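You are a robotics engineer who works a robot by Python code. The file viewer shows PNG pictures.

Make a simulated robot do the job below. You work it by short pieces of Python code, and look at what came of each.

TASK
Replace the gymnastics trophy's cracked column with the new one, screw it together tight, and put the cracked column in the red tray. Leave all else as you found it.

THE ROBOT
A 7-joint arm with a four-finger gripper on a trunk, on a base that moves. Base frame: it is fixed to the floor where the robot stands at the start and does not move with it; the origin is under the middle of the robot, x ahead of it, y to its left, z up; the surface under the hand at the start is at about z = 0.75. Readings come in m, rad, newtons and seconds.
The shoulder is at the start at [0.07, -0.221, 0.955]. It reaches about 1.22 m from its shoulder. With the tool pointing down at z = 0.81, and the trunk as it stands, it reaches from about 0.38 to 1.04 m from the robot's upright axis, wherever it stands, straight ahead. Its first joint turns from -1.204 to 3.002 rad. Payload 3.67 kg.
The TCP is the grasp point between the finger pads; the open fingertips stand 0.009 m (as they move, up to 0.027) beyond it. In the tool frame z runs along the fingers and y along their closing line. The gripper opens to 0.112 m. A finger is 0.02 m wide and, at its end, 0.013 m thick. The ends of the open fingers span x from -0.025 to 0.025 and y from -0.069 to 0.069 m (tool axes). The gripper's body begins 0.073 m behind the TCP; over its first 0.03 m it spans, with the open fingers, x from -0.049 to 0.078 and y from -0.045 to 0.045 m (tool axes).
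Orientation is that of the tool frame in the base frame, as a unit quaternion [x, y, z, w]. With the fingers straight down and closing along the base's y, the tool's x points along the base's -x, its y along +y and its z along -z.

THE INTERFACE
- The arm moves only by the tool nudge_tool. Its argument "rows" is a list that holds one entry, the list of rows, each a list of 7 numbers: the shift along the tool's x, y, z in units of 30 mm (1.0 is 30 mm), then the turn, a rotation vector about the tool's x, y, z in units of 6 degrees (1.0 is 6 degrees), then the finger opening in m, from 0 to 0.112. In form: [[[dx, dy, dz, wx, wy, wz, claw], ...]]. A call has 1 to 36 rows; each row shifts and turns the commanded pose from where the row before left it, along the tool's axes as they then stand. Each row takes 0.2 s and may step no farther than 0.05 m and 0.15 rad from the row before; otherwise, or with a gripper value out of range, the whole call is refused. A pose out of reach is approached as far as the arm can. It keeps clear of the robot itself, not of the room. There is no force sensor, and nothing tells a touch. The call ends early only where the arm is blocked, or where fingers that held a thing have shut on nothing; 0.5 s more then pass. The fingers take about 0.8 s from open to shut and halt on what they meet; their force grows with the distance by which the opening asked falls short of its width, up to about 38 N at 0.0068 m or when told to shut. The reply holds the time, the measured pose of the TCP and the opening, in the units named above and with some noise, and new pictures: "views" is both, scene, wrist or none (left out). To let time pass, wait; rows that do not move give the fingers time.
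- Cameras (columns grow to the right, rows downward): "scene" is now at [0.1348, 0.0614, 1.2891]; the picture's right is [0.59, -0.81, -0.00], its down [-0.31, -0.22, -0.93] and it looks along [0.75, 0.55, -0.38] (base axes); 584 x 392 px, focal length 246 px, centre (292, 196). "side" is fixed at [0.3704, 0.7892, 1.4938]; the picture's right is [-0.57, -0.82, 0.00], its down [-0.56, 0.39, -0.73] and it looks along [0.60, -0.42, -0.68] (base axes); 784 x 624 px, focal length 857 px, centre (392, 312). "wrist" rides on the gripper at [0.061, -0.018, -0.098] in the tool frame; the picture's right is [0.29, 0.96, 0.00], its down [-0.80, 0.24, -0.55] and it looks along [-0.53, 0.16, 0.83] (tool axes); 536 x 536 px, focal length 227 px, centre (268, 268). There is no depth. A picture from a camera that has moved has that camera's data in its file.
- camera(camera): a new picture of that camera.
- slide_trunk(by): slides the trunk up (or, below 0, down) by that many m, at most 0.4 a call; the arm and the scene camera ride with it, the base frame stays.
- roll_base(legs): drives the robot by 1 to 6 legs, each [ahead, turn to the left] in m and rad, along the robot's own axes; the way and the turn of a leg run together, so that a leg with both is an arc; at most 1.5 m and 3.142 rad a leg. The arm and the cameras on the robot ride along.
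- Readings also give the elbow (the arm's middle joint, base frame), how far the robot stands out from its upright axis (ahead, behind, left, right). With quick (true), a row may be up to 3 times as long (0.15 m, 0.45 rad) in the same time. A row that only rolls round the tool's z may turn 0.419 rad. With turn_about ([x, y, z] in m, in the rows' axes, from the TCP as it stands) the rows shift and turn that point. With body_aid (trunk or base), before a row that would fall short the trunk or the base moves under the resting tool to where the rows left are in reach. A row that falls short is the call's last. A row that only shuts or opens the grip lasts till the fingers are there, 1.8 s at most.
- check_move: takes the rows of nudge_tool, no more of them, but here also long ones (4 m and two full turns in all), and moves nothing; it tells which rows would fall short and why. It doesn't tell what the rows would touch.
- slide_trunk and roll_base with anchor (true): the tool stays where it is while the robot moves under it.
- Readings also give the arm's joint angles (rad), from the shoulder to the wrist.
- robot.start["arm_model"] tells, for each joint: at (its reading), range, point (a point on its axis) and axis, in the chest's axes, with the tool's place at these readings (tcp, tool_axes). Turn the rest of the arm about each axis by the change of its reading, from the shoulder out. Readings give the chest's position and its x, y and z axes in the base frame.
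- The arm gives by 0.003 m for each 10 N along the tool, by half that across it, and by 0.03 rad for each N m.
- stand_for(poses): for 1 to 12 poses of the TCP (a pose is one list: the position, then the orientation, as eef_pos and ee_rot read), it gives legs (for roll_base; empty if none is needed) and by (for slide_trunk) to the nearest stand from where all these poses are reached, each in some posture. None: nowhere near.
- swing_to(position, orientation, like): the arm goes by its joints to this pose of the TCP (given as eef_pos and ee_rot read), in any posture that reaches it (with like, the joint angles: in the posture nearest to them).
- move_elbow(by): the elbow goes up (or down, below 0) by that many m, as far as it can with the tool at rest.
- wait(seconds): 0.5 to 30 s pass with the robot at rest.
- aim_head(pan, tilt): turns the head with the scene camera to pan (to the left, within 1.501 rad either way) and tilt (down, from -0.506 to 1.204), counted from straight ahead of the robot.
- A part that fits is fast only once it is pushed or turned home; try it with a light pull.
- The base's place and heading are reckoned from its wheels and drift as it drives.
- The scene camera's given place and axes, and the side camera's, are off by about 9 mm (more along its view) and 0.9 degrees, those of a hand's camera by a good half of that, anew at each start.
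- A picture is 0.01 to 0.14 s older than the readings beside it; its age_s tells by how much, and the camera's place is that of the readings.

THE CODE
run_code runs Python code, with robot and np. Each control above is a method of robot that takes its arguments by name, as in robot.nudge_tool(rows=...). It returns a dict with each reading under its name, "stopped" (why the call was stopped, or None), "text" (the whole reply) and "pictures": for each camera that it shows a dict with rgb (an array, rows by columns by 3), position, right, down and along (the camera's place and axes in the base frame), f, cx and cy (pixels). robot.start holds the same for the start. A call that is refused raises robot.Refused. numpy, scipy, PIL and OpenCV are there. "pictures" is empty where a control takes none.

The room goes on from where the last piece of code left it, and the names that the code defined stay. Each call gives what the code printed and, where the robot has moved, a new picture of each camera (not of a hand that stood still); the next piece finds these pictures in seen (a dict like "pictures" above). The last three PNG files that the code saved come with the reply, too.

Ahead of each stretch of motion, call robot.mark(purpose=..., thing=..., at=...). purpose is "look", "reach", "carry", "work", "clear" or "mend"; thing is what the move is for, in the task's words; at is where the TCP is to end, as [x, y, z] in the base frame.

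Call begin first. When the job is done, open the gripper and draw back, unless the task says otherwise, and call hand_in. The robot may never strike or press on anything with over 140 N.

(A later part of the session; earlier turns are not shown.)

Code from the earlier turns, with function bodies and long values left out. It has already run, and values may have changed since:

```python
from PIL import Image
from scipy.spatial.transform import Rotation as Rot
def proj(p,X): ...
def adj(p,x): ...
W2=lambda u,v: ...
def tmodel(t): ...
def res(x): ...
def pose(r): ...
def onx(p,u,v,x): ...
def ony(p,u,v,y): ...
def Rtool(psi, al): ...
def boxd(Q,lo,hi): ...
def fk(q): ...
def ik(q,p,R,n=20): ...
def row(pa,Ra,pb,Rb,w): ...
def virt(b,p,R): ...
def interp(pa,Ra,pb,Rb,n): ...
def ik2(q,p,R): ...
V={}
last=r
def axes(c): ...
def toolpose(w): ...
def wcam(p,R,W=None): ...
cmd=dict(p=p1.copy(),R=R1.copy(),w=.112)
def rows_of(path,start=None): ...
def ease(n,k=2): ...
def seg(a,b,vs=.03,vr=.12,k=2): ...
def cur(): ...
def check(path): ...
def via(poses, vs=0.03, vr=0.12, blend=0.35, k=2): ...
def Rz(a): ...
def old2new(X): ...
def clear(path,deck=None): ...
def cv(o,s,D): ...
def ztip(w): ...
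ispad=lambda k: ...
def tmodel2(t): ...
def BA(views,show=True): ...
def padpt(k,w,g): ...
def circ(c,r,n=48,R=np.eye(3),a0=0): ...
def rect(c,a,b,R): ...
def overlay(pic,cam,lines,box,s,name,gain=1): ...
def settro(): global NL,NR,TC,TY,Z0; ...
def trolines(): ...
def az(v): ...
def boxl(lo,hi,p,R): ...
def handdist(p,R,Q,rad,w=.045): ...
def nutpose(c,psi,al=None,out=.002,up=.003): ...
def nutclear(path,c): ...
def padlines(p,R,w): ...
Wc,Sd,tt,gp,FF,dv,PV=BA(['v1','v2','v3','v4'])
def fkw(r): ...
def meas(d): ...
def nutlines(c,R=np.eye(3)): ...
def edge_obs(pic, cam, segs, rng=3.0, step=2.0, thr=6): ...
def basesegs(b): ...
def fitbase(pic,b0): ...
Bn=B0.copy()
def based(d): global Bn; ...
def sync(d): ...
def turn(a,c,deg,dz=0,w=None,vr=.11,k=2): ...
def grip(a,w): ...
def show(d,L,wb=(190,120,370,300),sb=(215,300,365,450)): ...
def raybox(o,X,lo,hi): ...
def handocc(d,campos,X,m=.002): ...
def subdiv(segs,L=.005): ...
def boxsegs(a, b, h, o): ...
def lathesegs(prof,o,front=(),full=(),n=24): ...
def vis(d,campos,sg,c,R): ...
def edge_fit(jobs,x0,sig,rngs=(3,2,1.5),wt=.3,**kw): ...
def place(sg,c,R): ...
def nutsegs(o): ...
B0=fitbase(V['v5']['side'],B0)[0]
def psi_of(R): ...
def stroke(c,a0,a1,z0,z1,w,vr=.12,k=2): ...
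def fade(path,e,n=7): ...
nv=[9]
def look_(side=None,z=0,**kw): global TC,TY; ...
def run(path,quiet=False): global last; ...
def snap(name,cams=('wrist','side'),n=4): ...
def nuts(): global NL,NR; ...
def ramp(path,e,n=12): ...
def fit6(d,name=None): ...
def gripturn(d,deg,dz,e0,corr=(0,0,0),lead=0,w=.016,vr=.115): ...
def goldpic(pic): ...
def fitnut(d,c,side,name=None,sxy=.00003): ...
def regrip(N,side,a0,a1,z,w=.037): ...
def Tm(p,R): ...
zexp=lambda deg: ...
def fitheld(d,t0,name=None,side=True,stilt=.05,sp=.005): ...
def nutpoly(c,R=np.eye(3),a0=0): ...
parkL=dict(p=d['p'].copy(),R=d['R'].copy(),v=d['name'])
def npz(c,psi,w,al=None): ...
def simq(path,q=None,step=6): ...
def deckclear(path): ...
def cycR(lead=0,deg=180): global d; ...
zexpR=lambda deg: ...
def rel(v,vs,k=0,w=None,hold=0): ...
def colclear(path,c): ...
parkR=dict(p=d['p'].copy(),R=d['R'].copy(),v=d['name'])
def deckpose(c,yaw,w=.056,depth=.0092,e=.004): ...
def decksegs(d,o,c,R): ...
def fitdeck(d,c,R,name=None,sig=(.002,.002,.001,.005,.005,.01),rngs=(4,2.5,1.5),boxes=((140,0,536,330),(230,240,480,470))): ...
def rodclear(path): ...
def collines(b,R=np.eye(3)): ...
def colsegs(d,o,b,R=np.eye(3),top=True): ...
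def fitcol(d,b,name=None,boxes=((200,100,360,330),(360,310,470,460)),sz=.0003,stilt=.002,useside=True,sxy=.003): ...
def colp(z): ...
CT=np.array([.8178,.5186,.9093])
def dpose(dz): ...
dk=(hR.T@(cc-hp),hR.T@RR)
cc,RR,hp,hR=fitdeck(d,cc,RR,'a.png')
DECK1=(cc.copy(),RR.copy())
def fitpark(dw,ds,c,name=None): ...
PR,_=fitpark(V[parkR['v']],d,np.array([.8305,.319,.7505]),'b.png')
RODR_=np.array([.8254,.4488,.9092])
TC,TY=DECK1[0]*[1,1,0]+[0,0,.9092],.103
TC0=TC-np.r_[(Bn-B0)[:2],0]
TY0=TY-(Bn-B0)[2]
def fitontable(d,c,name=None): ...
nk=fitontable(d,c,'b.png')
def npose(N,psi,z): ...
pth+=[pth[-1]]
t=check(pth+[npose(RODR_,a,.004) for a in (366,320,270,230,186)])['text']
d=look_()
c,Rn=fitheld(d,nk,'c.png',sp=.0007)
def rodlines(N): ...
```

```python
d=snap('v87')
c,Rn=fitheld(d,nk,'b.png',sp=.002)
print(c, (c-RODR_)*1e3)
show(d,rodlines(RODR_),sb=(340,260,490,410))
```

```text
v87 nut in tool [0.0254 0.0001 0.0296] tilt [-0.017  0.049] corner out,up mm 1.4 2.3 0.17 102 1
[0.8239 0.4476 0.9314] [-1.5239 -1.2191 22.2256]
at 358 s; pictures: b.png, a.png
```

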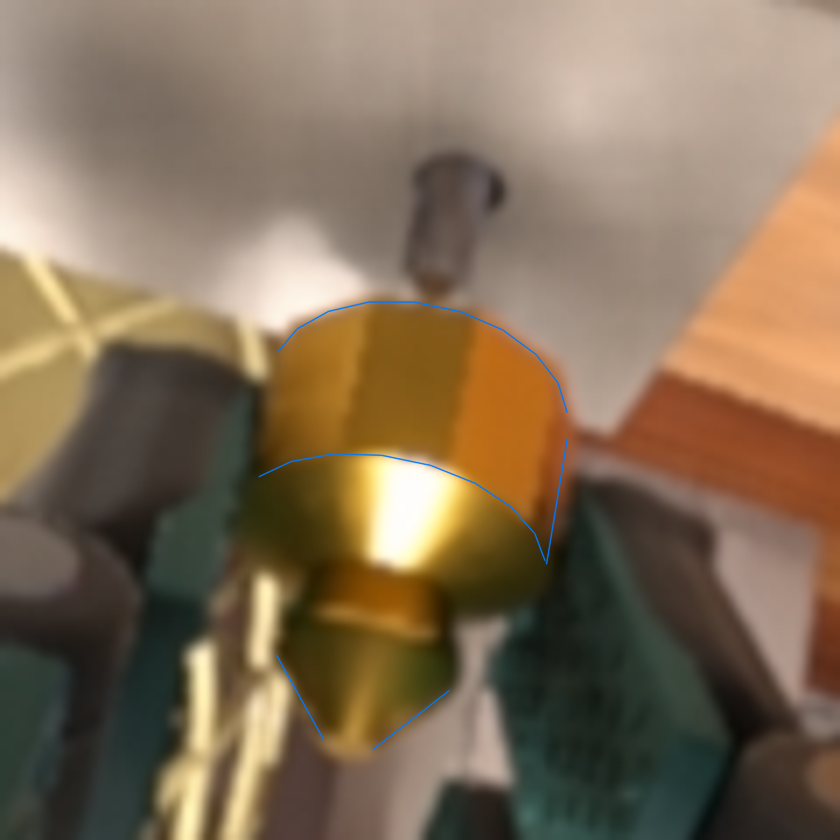

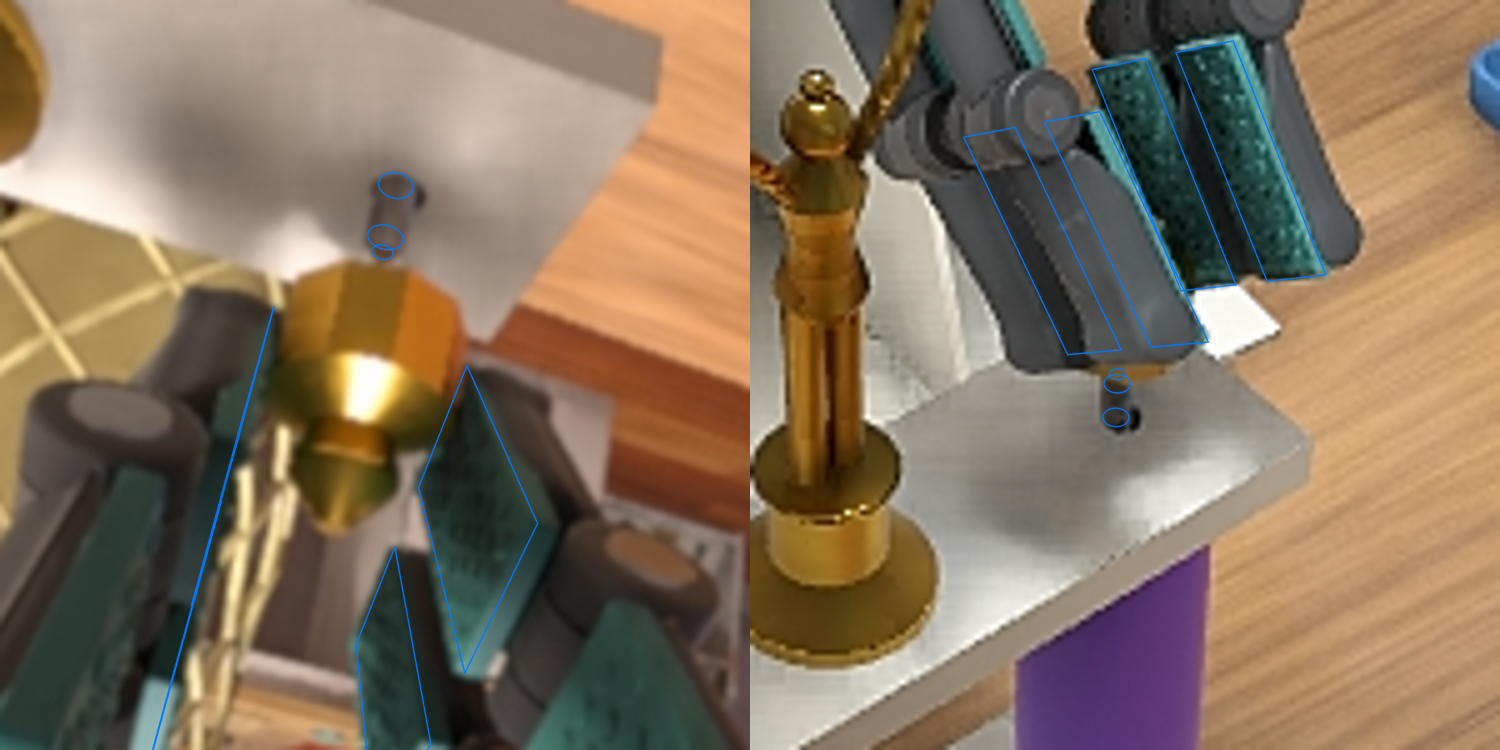

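```python
robot.mark(purpose="carry",thing="right finial nut onto its rod",at=[0.8245,0.449,0.9515])
a=cur()
pth=via([a,(a[0]+[.0009,.0013,-.008],a[1],.016),(a[0]+[.0009,.0013,-.0145],a[1],.016)],vs=.0022,k=1)
run(pth)
d=snap('v88')
c,Rn=fitheld(d,nk,'b.png',sp=.002)
print(c, (c-RODR_)*1e3)
show(d,rodlines(RODR_),sb=(340,260,490,410))
```

```text
t 359.3 p [0.8248 0.4515 0.9606] err mm [0.5 2.4 4.6] mrad [-1. -2. -0.] w 0.0259 q [ 2.05 -0.2  -0.44  1.71 -2.63  1.23 -0.36]
v88 nut in tool [ 0.026  -0.0004  0.029 ] tilt [-0.     0.034] corner out,up mm 0.6 2.2 0.23 96 1
[0.8263 0.451  0.9214] [ 0.9118  2.1705 12.1532]
at 359 s; pictures: scene, wrist, side, b.png, a.png
```

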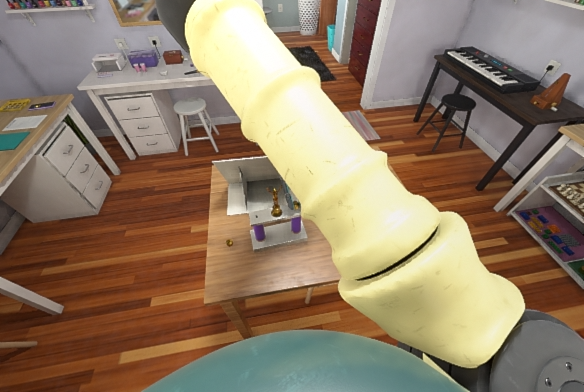

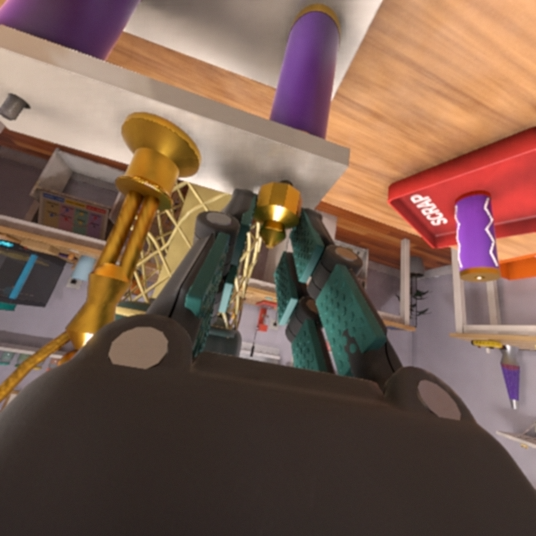

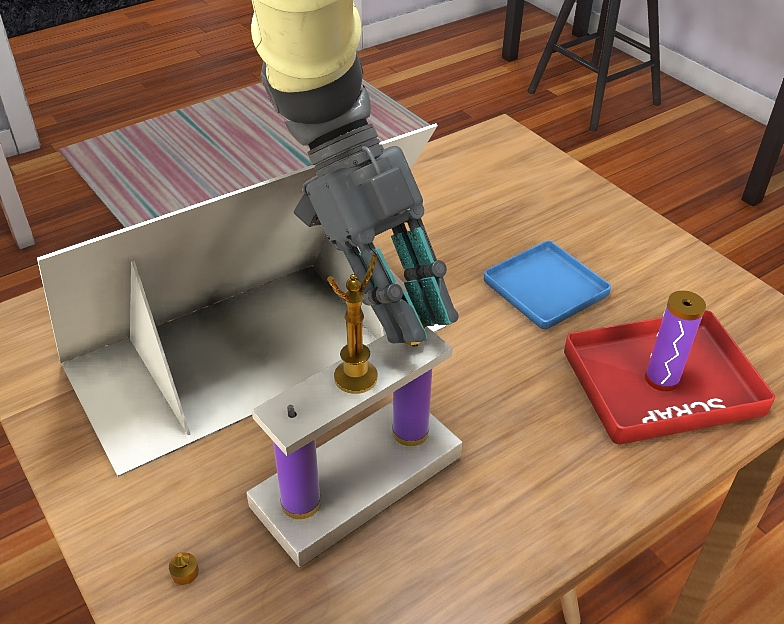

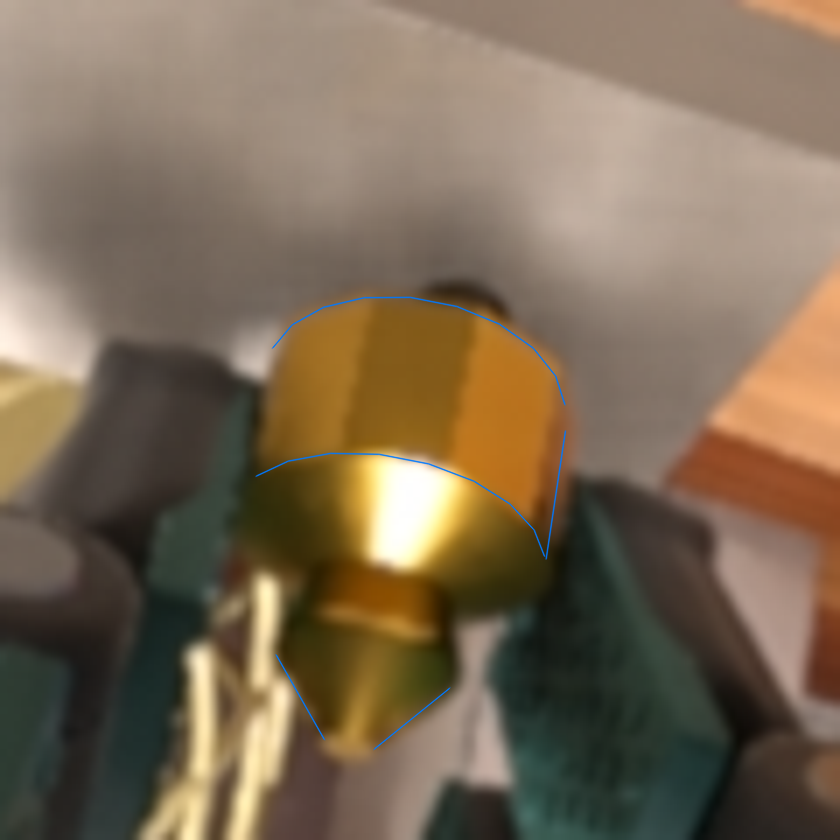

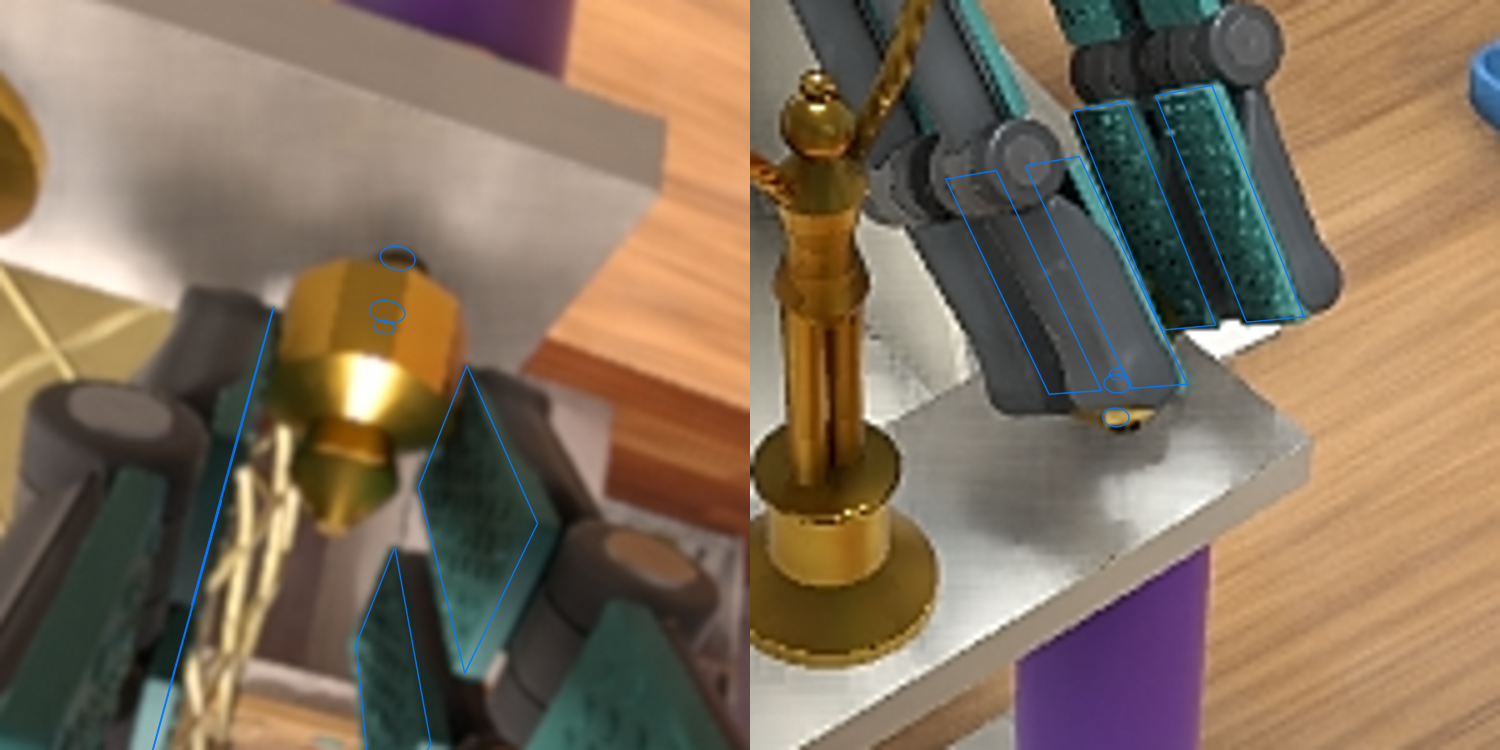

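```python
run(rel([0,-.0018,.0022],.001,hold=1))
d=look_()
c,Rn=fitheld(d,nk,'b.png',sp=.002)
print(c, (c-RODR_)*1e3)
show(d,rodlines(RODR_),sb=(340,260,490,410))
```

```text
t 360.3 p [0.8256 0.4496 0.9601] err mm [ 0.5  0.8 -2.4] mrad [2. 1. 1.] w 0.0259 q [ 2.05 -0.2  -0.44  1.71 -2.63  1.23 -0.37]
v87 base moved mm,mm,mrad [-2.  -0.5 74.9] 0.22 205
nut in tool [ 0.0261 -0.0004  0.0291] tilt [0.001 0.03 ] corner out,up mm 0.5 2.3 0.2 97 1
[0.827  0.45   0.9205] [ 1.5881  1.1793 11.3195]
at 360 s; pictures: scene, wrist, side, b.png, a.png
```

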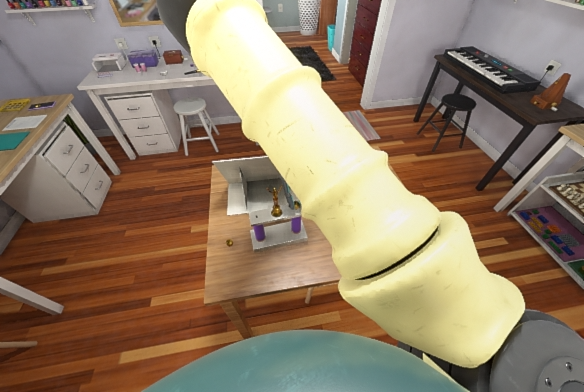

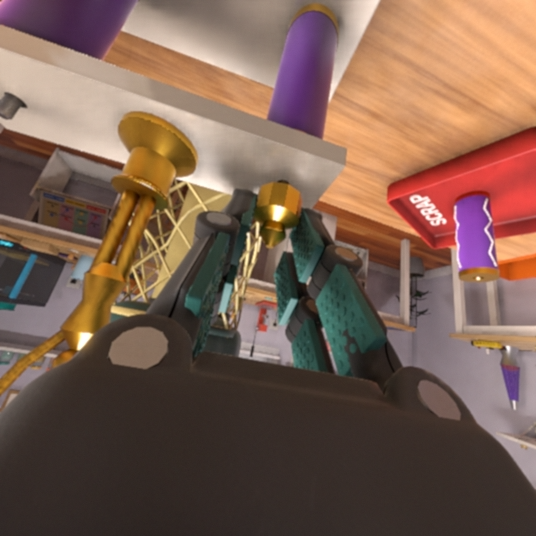

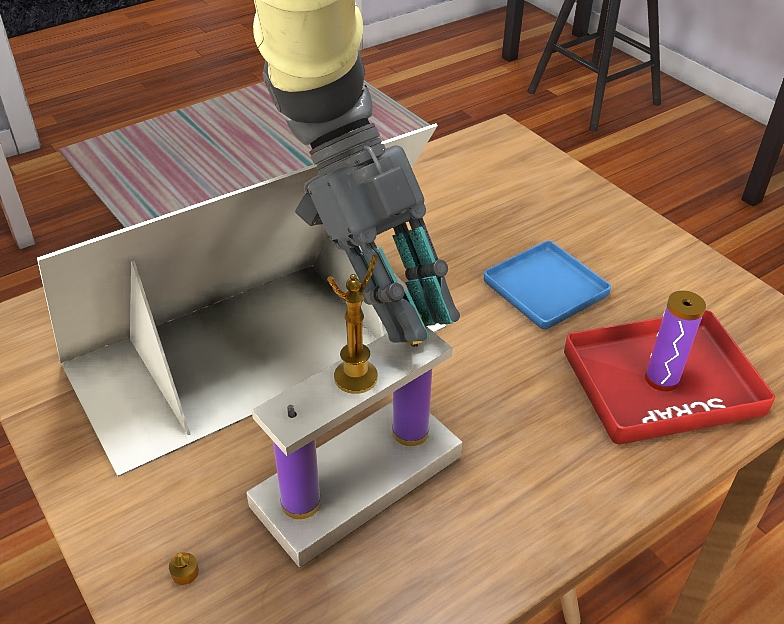

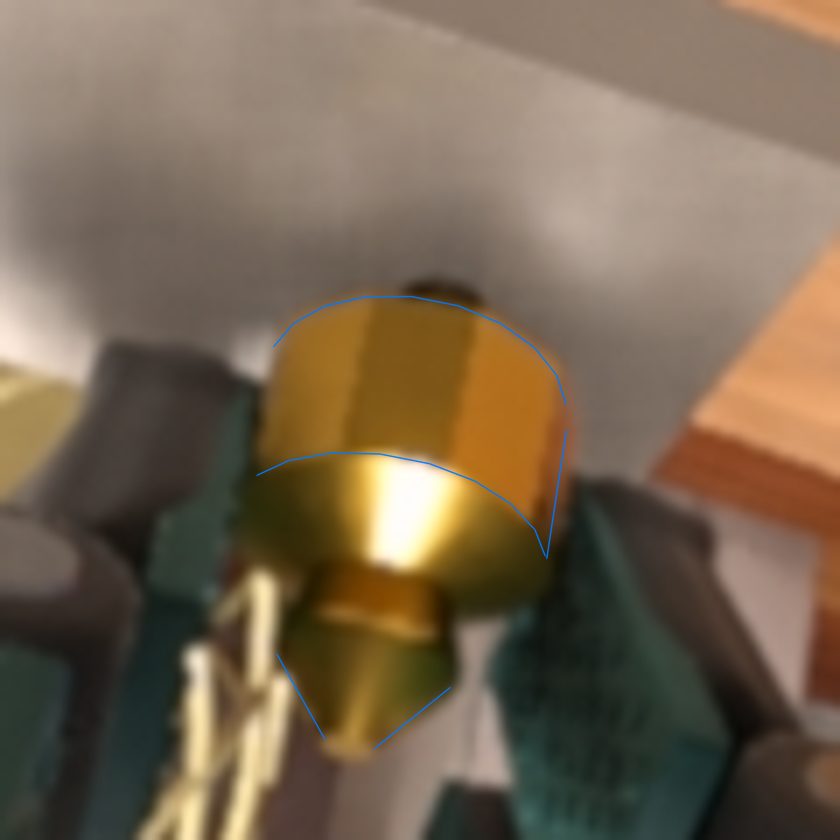

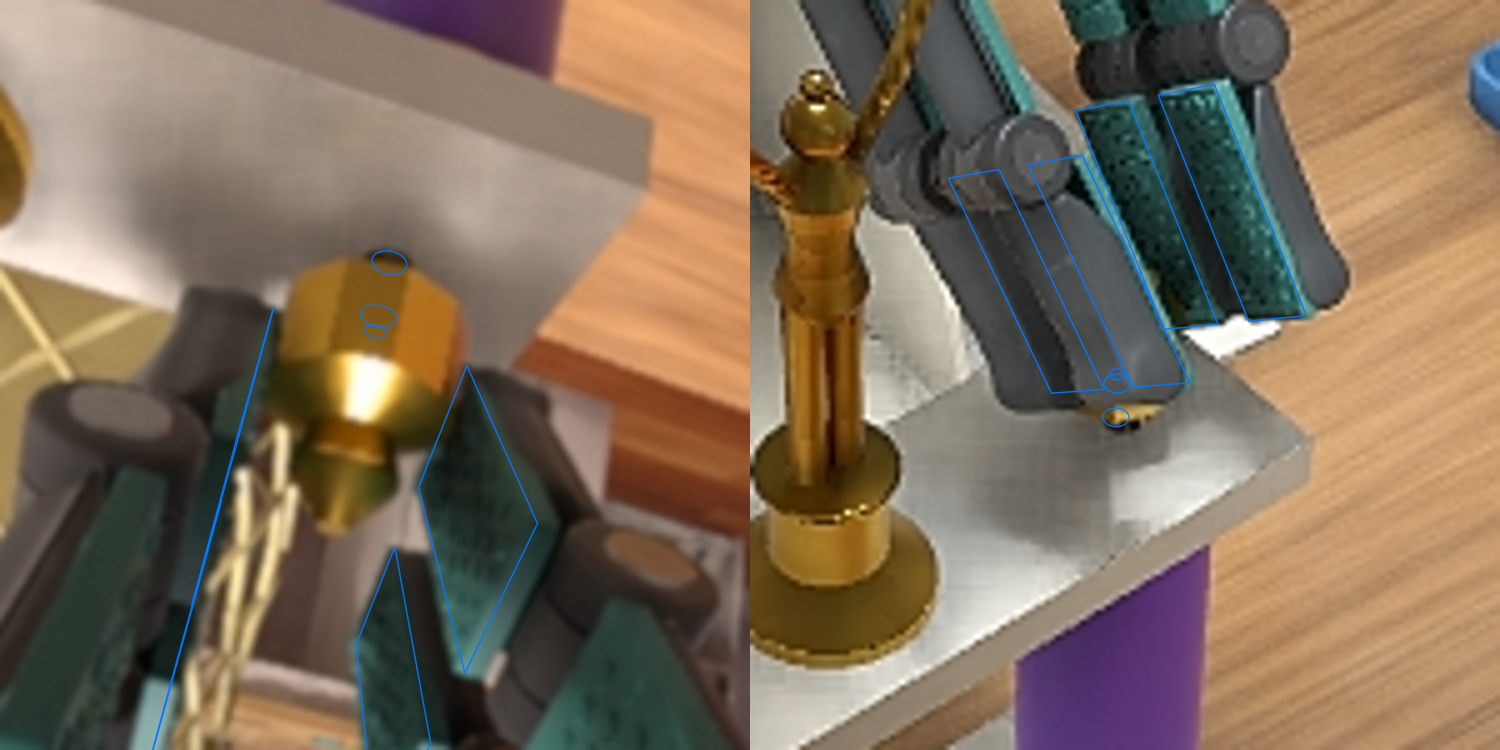

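```python
V['v89']=V['v87'];V['v89']['name']='v89';nv[0]=89
for k,v in V.items():
    if 'R' in v and 'p' in v:
        print(k,v['p'].round(4),round(psi_of(v['R']),1),v['r']['gripper_width'],v['r']['clock'],v.get('z'))
```

```text
v1 [0.7142 0.8303 1.3246] -160.6 0.1121 18.2 None
v2 [1.1131 0.6327 1.1315] 49.9 0.1121 23.0 None
v3 [0.8278 0.622  1.0093] 31.6 0.0501 26.0 None
v4 [0.8176 0.5893 0.9511] 37.8 0.042 28.1 None
v5 [0.8179 0.5891 0.95  ] 37.9 0.0312 29.0 None
v6 [0.8178 0.5886 0.9503] 73.6 0.0261 31.8 None
v7 [0.8172 0.5885 0.9509] -178.4 0.0261 36.1 None
v8 [0.8188 0.5867 0.9512] 1.9 0.0367 42.7 None
v9 [0.818  0.5892 0.9509] -178.6 0.0263 49.8 None
v10 [0.8194 0.5893 0.9508] 1.5 0.0366 55.8 0.0009988163930531035
v11 [0.8186 0.5892 0.9509] -178.9 0.026 62.9 0.001315039646992866
v12 [0.8191 0.5894 0.9487] 1.0 0.0368 68.9 0.0013397087416824327
v13 [0.8188 0.5906 0.9496] -178.8 0.0261 76.0 0.0018588208300942544
v14 [0.8197 0.5886 0.9525] 1.6 0.0367 82.1 0.0019138900779498424
v15 [0.8153 0.5905 0.9518] -178.7 0.0257 89.1 0.0021357820736366273
v16 [0.816  0.5895 0.9528] 1.3 0.0369 95.1 0.0026026221543897776
v17 [0.8146 0.5896 0.954 ] -179.3 0.0261 102.0 0.0029647083376579397
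v18 [0.816  0.5922 0.9522] 1.8 0.0368 108.0 -0.00023867676902111779
v19 [0.8115 0.5909 0.9541] -178.8 0.0262 115.1 0.0035608143543587323
v20 [0.8117 0.59   0.955 ] -178.7 0.0262 115.8 0.0038376233362322765
v21 [0.8143 0.5923 0.9555] 1.4 0.0368 121.8 0.0034804336633204036
v22 [0.8121 0.5933 0.9544] -178.8 0.0261 128.9 0.003435547713224074
v23 [0.8135 0.5911 0.9524] 1.6 0.0368 134.9 0.0036868304263826257
v24 [0.8123 0.5924 0.9552] -178.2 0.0261 141.9 0.005166611045615999
v25 [0.8126 0.5915 0.9596] -178.3 0.0261 142.7 0.00955617878526338
v26 [0.8133 0.5923 0.9787] -178.4 0.0261 143.8 None
v27 [0.8118 0.6064 0.9776] -178.3 0.0261 144.9 None
v28 [0.8185 0.7093 0.7987] -177.9 0.0261 149.0 None
v29 [0.8193 0.7105 0.7967] -177.8 0.0261 149.6 None
v30 [0.8189 0.7102 0.7961] -177.9 0.0401 150.2 None
v31 [0.7985 0.4496 0.983 ] -176.2 0.0401 154.4 0.0004901830544934427
v32 [0.8213 0.4547 0.9481] -175.9 0.0367 156.2 0.00035404205103917175
v33 [0.8235 0.4535 0.9488] 4.4 0.0259 164.9 0.0009624678745415727
v34 [0.8242 0.4528 0.949 ] -176.5 0.0367 171.0 0.000603222258479863
v35 [0.8227 0.4524 0.9489] 3.5 0.0261 178.2 0.0014015192856039471
v36 [0.8247 0.4523 0.9496] -176.0 0.0368 184.3 0.000848468529231039
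v37 [0.8213 0.452  0.9495] 3.4 0.026 191.4 0.0018369156311972556
v38 [0.8252 0.4517 0.9503] -175.8 0.0368 197.5 0.001309842968888364
v39 [0.8229 0.4508 0.9494] 3.9 0.0261 204.7 0.0022835617792689167
v40 [0.8265 0.4518 0.9494] -176.3 0.0369 210.8 0.0015972295751669474
v41 [0.8241 0.451  0.951 ] 3.4 0.026 217.9 0.0027659197758302945
v42 [0.8222 0.4517 0.9507] -176.5 0.0367 223.9 0.002228501669563232
v43 [0.8275 0.4493 0.9499] 3.6 0.026 230.8 0.003186835421572165
v44 [0.8268 0.4481 0.9512] -176.4 0.0368 236.8 0.002546505014387801
v45 [0.824  0.4486 0.9523] 3.7 0.0256 244.2 0.0036445411334240507
v46 [0.8273 0.4486 0.9507] -176.3 0.0365 250.4 0.0030326475747362025
v47 [0.8226 0.4487 0.9519] 13.5 0.0255 257.8 0.0039854831976504634
v48 [0.8229 0.4493 0.9521] 13.6 0.0255 258.5 0.004060852518260938
v49 [0.8269 0.4486 0.9553] -174.4 0.0374 264.7 0.003339247376794696
v50 [0.8242 0.449  0.956 ] 0.7 0.0259 271.7 0.005386661651791358
v51 [0.8225 0.449  0.9633] 0.4 0.0259 273.0 0.012794818247778283
v52 [0.8234 0.4503 0.9737] 0.3 0.0259 274.2 None
v53 [0.8299 0.3194 0.7934] -94.6 0.0259 279.5 None
v54 [0.8306 0.3201 0.7914] -94.6 0.04 280.1 None
v55 [0.8226 0.4899 0.9622] -84.0 0.0706 283.3 None
v56 [0.8173 0.5129 0.9365] -83.9 0.0673 284.8 None
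v57 [0.8192 0.5111 0.9366] -84.4 0.0539 286.0 None
v58 [0.8198 0.5109 0.9431] -84.5 0.0539 287.5 None
v59 [0.8198 0.5114 0.9744] -84.4 0.0539 289.9 None
v60 [0.698  0.4831 0.7896] -83.3 0.0539 294.3 None
v61 [0.6977 0.4829 0.7881] -83.3 0.0696 295.0 None
v62 [0.8246 0.4501 0.9643] -84.0 0.0605 298.1 None
v63 [0.8246 0.4471 0.881 ] -84.1 0.0515 300.0 None
v64 [0.8259 0.4479 0.8806] -84.0 0.0346 301.4 None
v65 [0.8257 0.4498 0.9501] -84.1 0.0346 303.8 None
v66 [0.826  0.4498 1.018 ] -84.0 0.0346 305.9 None
v67 [0.7461 0.1474 0.8576] -84.0 0.0346 311.4 None
v68 [0.7461 0.1473 0.8567] -84.0 0.06 312.7 None
v69 [0.9458 0.1529 0.9207] -84.0 0.06 315.7 None
v70 [0.9448 0.1509 0.8569] -84.0 0.0529 317.3 None
v71 [0.9439 0.1516 0.8562] -83.9 0.0347 318.7 None
v72 [0.8267 0.4514 1.0319] -83.9 0.0347 323.1 None
v73 [0.8265 0.4478 1.0169] -83.9 0.0347 325.0 None
v74 [0.8257 0.4481 0.9171] -83.8 0.0347 327.9 None
v75 [0.8254 0.4481 0.8809] -84.0 0.0347 331.3 None
v76 [0.7019 0.4656 0.8105] -83.4 0.069 335.8 None
v77 [0.6961 0.4831 0.7878] -83.4 0.0658 337.3 None
v78 [0.6972 0.483  0.788 ] -83.4 0.0538 338.2 None
v79 [0.8207 0.5124 0.9661] -83.7 0.0538 342.5 None
v80 [0.819  0.5131 0.9601] -84.3 0.0538 343.6 None
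v81 [0.8177 0.5112 0.952 ] -84.1 0.0538 345.1 None
v82 [0.818  0.5112 0.9356] -84.1 0.0538 346.7 None
v83 [0.8178 0.5106 0.9358] -84.1 0.0699 347.4 None
v84 [0.832  0.3184 0.7911] -95.0 0.0355 351.5 None
v85 [0.8292 0.3192 0.7888] -94.5 0.0259 352.6 None
v86 [0.8235 0.4478 0.9705] 5.3 0.0259 357.6 None
v87 [0.8258 0.4496 0.9596] 5.4 0.0259 360.3 None
v88 [0.8251 0.4506 0.9603] 5.3 0.0259 359.3 None
v89 [0.8258 0.4496 0.9596] 5.4 0.0259 360.3 None
at 360 s; pictures: none, as the robot has not moved
```

```python
def fitrel(d,z,side,name=None,sz=.00003,sxy=.003,TCx=None,TYx=None):
    TCx=TC if TCx is None else TCx;TYx=TY if TYx is None else TYx
    cam=wcam(d['p'],d['R'],Wc);o=cam['position'];Rd=Rz(TYx);h=TCx+Rd@[0,side*.07,0];c=h+[0,0,z]
    sp=[(A-[0,side*.07,0],B-[0,side*.07,0]) for A,B in vis(d,o,boxsegs(tt[7],tt[8],tt[10],Rd.T@(o-TCx)),TCx,Rd)];sn=vis(d,o,nutsegs(o-c),c,np.eye(3))
    RR=lambda x:Rot.from_rotvec(x[3:6]).as_matrix()
    f=lambda x:(cam,place(sp,h+x[:3],RR(x)@Rd));g=lambda x:(cam,place(sn,c+x[:3]+x[6:9],Rot.from_rotvec([x[9],x[10],0]).as_matrix()@RR(x)))
    x,e,n=edge_fit([(d['wrist'],f),(goldpic(d['wrist']),g)],np.zeros(11),[.002,.002,.0005,.004,.004,.01,sxy,sxy,sz,.02,.02],rngs=(5,4,2.5,1.5),step=1.5)
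    if name: overlay(d['wrist'],cam,[np.array(s) for s in f(x)[1]+g(x)[1]],(190,120,370,300),5,name)
    print(d['name'],'deck shift',(x[:3]*1e3).round(1),(x[3:6]*1e3).round(0),'nut rel hole',((c+x[6:9]-h)*1e3).round(2),x[9:].round(3),e,n);return x
for k,z in [('v88',.012),('v89',.012)]: fitrel(V[k],z,-1,k+'.png')
for k,z in [('v43',.0032),('v45',.0036),('v47',.004),('v50',.0054)]:
    b,e,n=fitbase(V[k]['side'],Bn);fitrel(V[k],z,-1,None,TCx=TC0+np.r_[(b-B0)[:2],0],TYx=TY0+(b-B0)[2])
a=np.array(V['v86']['wrist']['rgb']).astype(np.uint8);b=np.array(V['v86']['side']['rgb']).astype(np.uint8)
Image.fromarray(np.hstack([np.array(Image.fromarray(a[150:190,265:305]).resize((720,720),Image.BICUBIC)),np.array(Image.fromarray(b[325:355,398:428]).resize((720,720),Image.BICUBIC))])).save('c.png')
print(TC+Rz(TY)@[0,-.07,0],RODR_)
```

```text
v88 deck shift [-0.  -0.9  0.4] [ 2.  7. -9.] nut rel hole [ 2.71  2.94 12.  ] [-0.011  0.009] 0.17 682
v89 deck shift [ 0.4 -0.1  0. ] [ 2.  7. -8.] nut rel hole [ 3.45  1.4  12.  ] [-0.007  0.013] 0.19 662
v43 deck shift [ 0.7  0.3 -0. ] [3. 7. 1.] nut rel hole [-0.1   0.05  3.2 ] [0.003 0.008] 0.19 631
v45 deck shift [ 0.5 -0.6  0.4] [ 3.  7. -5.] nut rel hole [-0.2   0.28  3.6 ] [0.003 0.005] 0.22 653
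v47 deck shift [0.3 0.2 0.2] [ 1.  5. -2.] nut rel hole [-0.05 -0.07  4.  ] [-0.002  0.004] 0.22 666
v50 deck shift [1.5 0.4 0. ] [ 1.  6. -3.] nut rel hole [-0.08  0.03  5.4 ] [0.004 0.006] 0.19 661
[0.8243 0.4487 0.9092] [0.8254 0.4488 0.9092]
at 360 s; pictures: v88.png, v89.png, c.png
```

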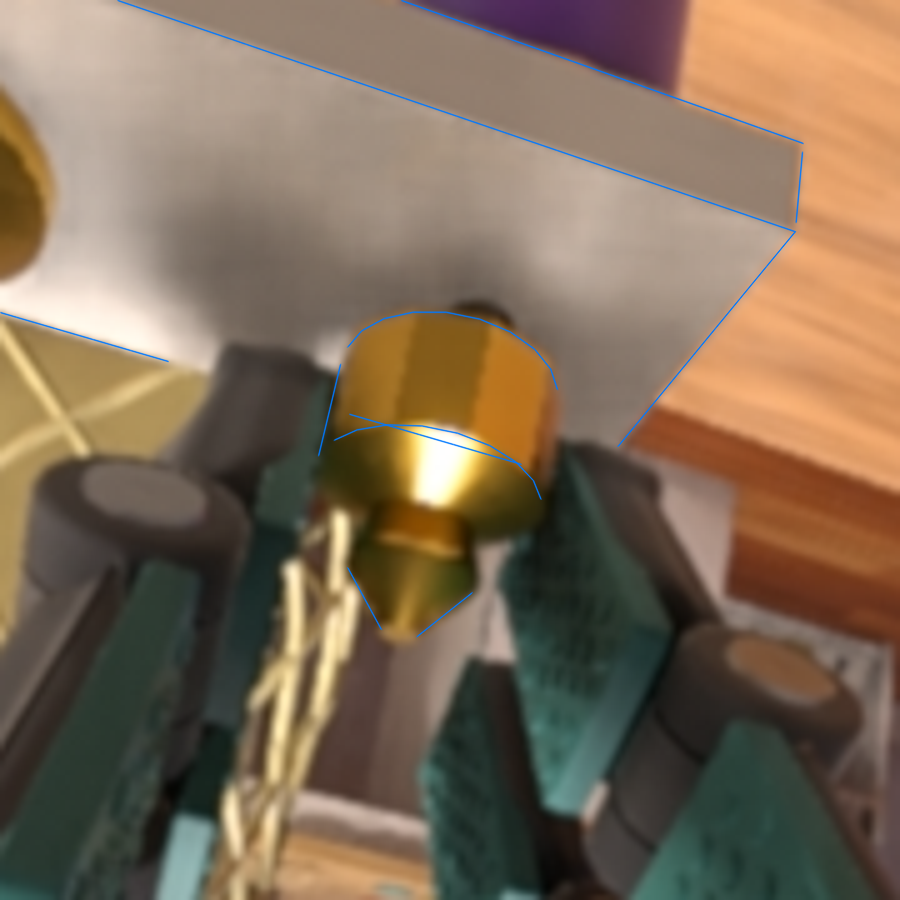

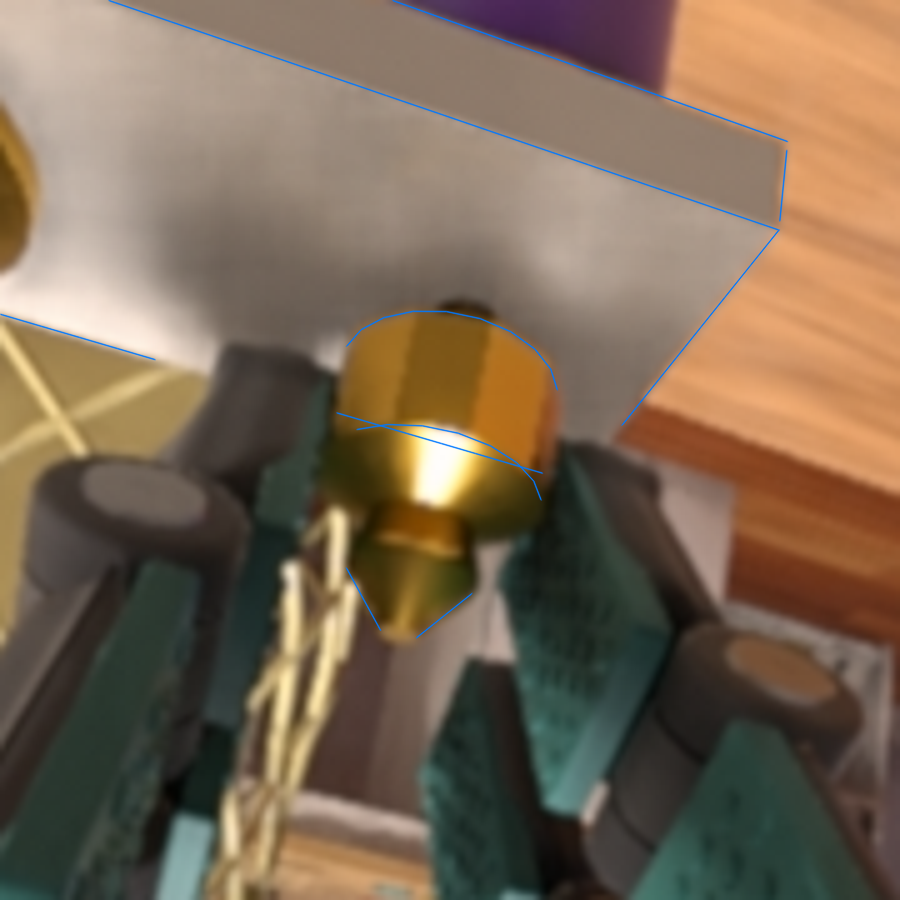

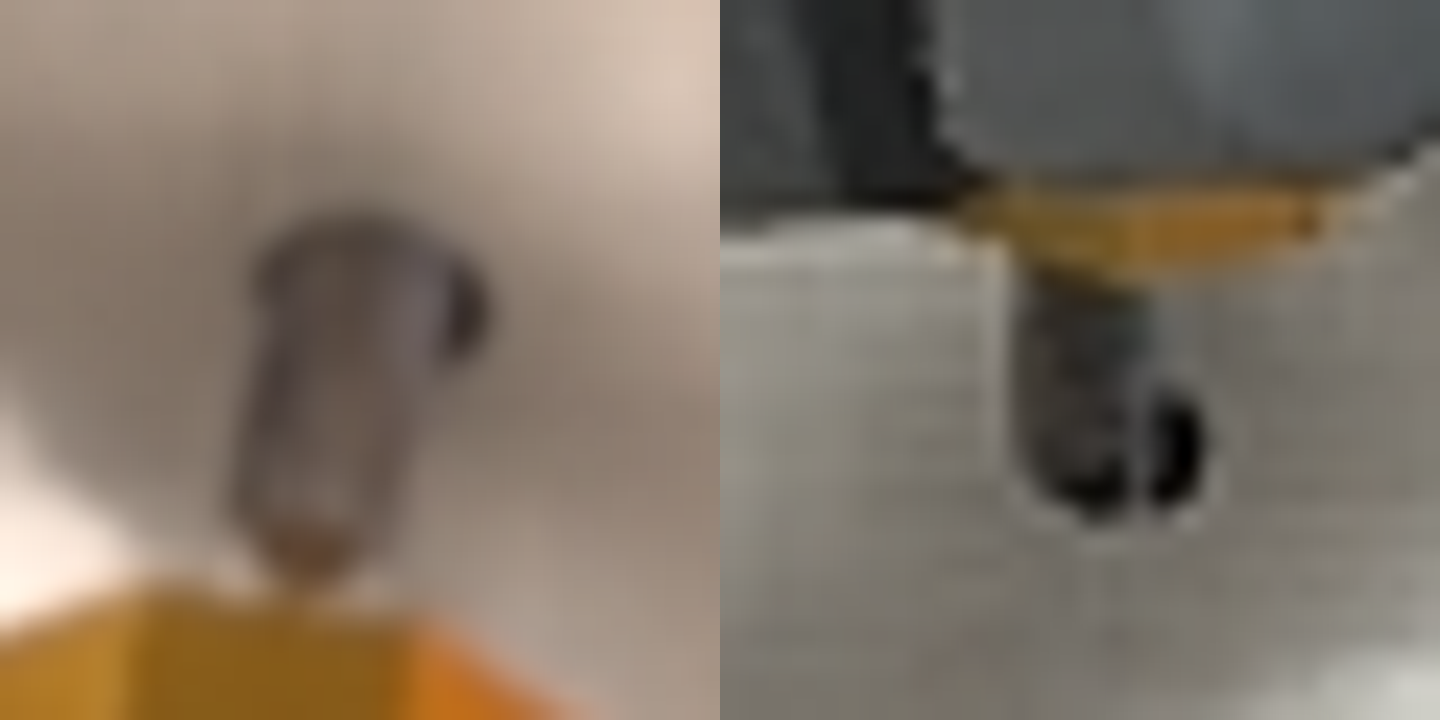

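```python
a=cur()
pth=via([a,(a[0]+[-.002,-.0011,0],a[1],.016),(a[0]+[-.002,-.0011,-.002],a[1],.016)],vs=.001,k=0)
run(pth)
d=look_()
c,Rn=fitheld(d,nk,None,sp=.002)
print(c, (c-RODR_)*1e3)
fitrel(d,(c-RODR_)[2]+.0003,-1,'b.png')
show(d,rodlines(RODR_),sb=(340,260,490,410))
```

```text
t 361.8 p [0.8238 0.4492 0.9572] err mm [ 0.1  0.7 -0.3] mrad [ 1. -3.  1.] w 0.0259 q [ 2.05 -0.2  -0.44  1.72 -2.62  1.22 -0.37]
v90 base moved mm,mm,mrad [-2.  -0.5 74.8] 0.24 205
nut in tool [ 0.0262 -0.0006  0.0286] tilt [0.007 0.029] corner out,up mm 0.1 2.1 0.26 102 1
[0.8259 0.4494 0.9184] [0.4695 0.6079 9.192 ]
v90 deck shift [ 0.7 -0.3 -0. ] [ 2.  7. -7.] nut rel hole [1.41 1.1  9.49] [0.005 0.011] 0.18 678
at 362 s; pictures: scene, wrist, side, b.png, a.png
```

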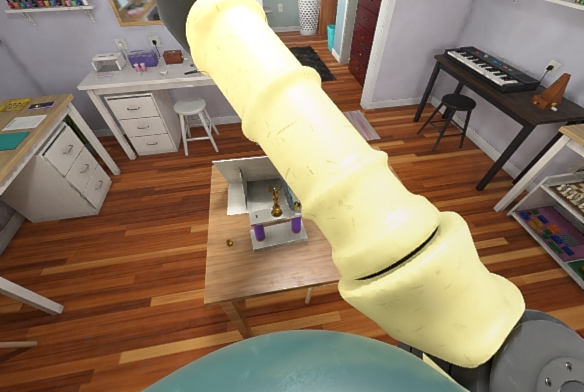

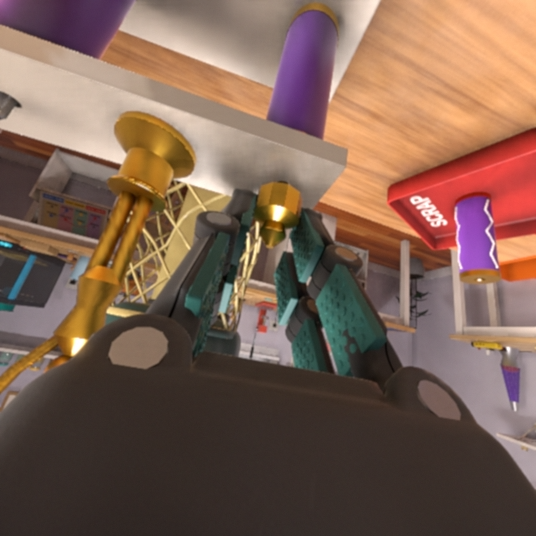

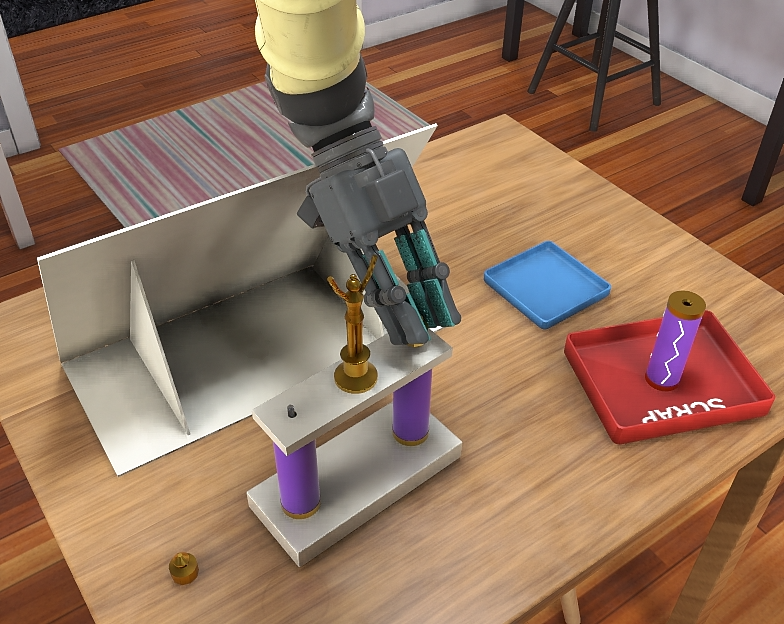

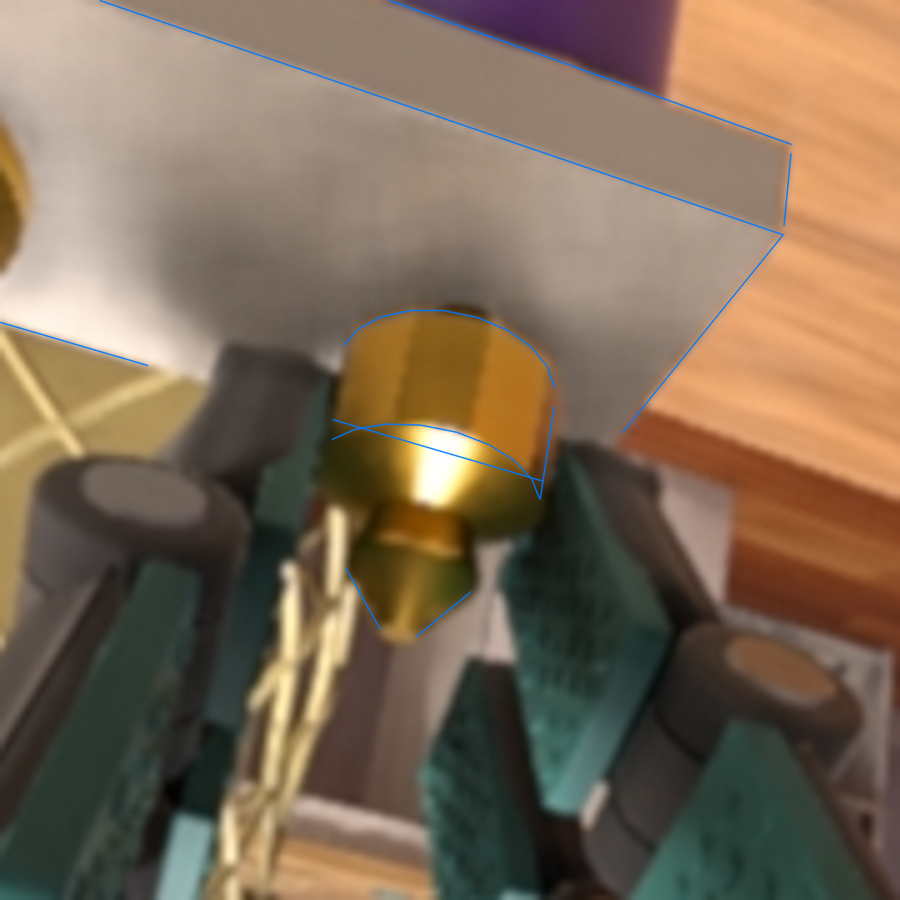

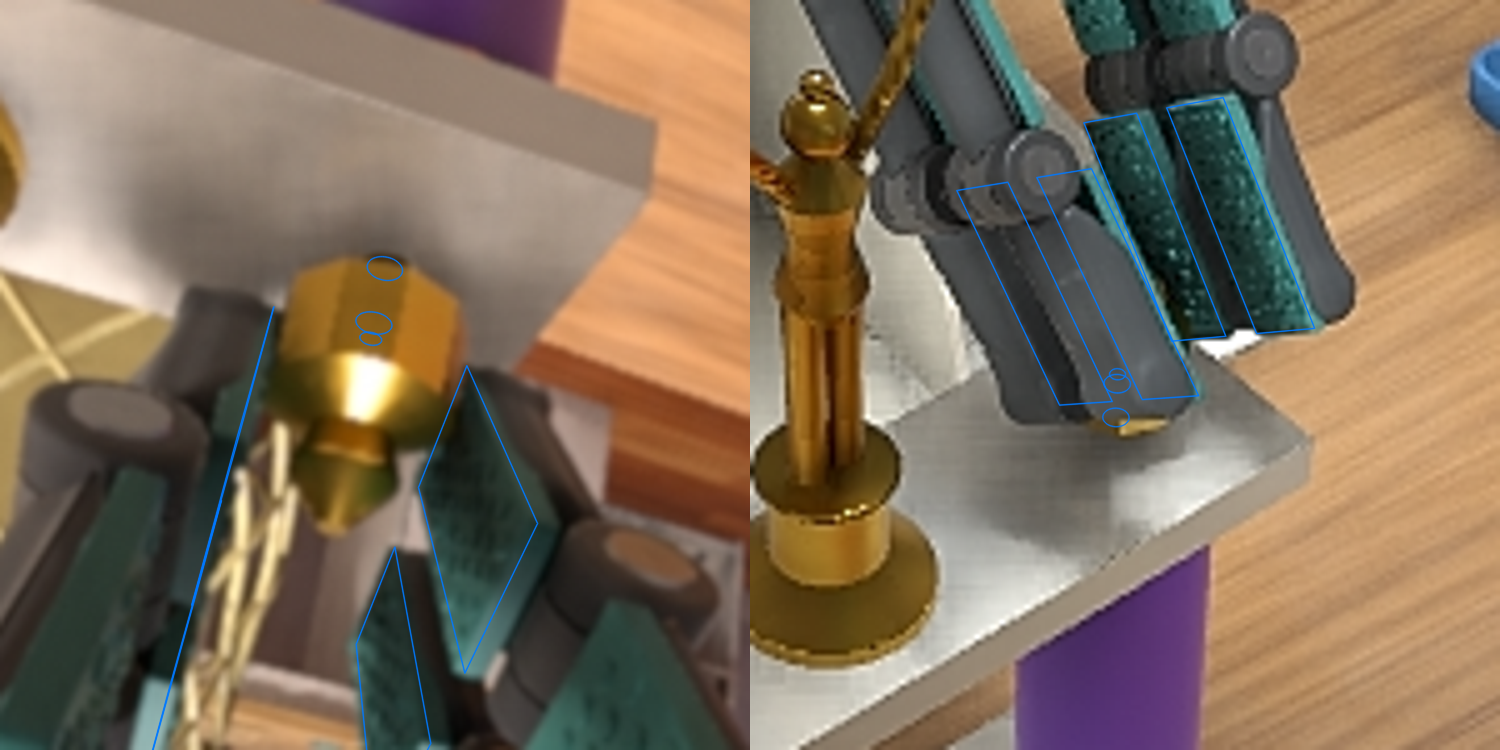

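```python
run(rel([-.0005,-.001,-.0068],.0014,k=0))
d=look_()
c,Rn=fitheld(d,nk,None,sp=.002)
print(c, (c-RODR_)*1e3)
fitrel(d,(c-RODR_)[2]+.0003,-1,'b.png')
show(d,rodlines(RODR_),sb=(340,260,490,410))
```

```text
t 363.1 p [0.8247 0.4502 0.9533] err mm [0.9 2.4 2.9] mrad [ 3. -3. -0.] w 0.0259 q [ 2.04 -0.2  -0.44  1.71 -2.62  1.22 -0.38]
v91 base moved mm,mm,mrad [-2.  -0.7 72.6] 0.23 207
nut in tool [ 0.0261 -0.0004  0.0291] tilt [0.007 0.032] corner out,up mm 0.5 2.3 0.27 106 1
[0.8262 0.4502 0.9146] [0.7527 1.3582 5.384 ]
v91 deck shift [0.4 0.1 0.3] [ 4.  7. -8.] nut rel hole [2.65 1.53 5.68] [-0.007  0.011] 0.23 656
at 363 s; pictures: scene, wrist, side, b.png, a.png
```

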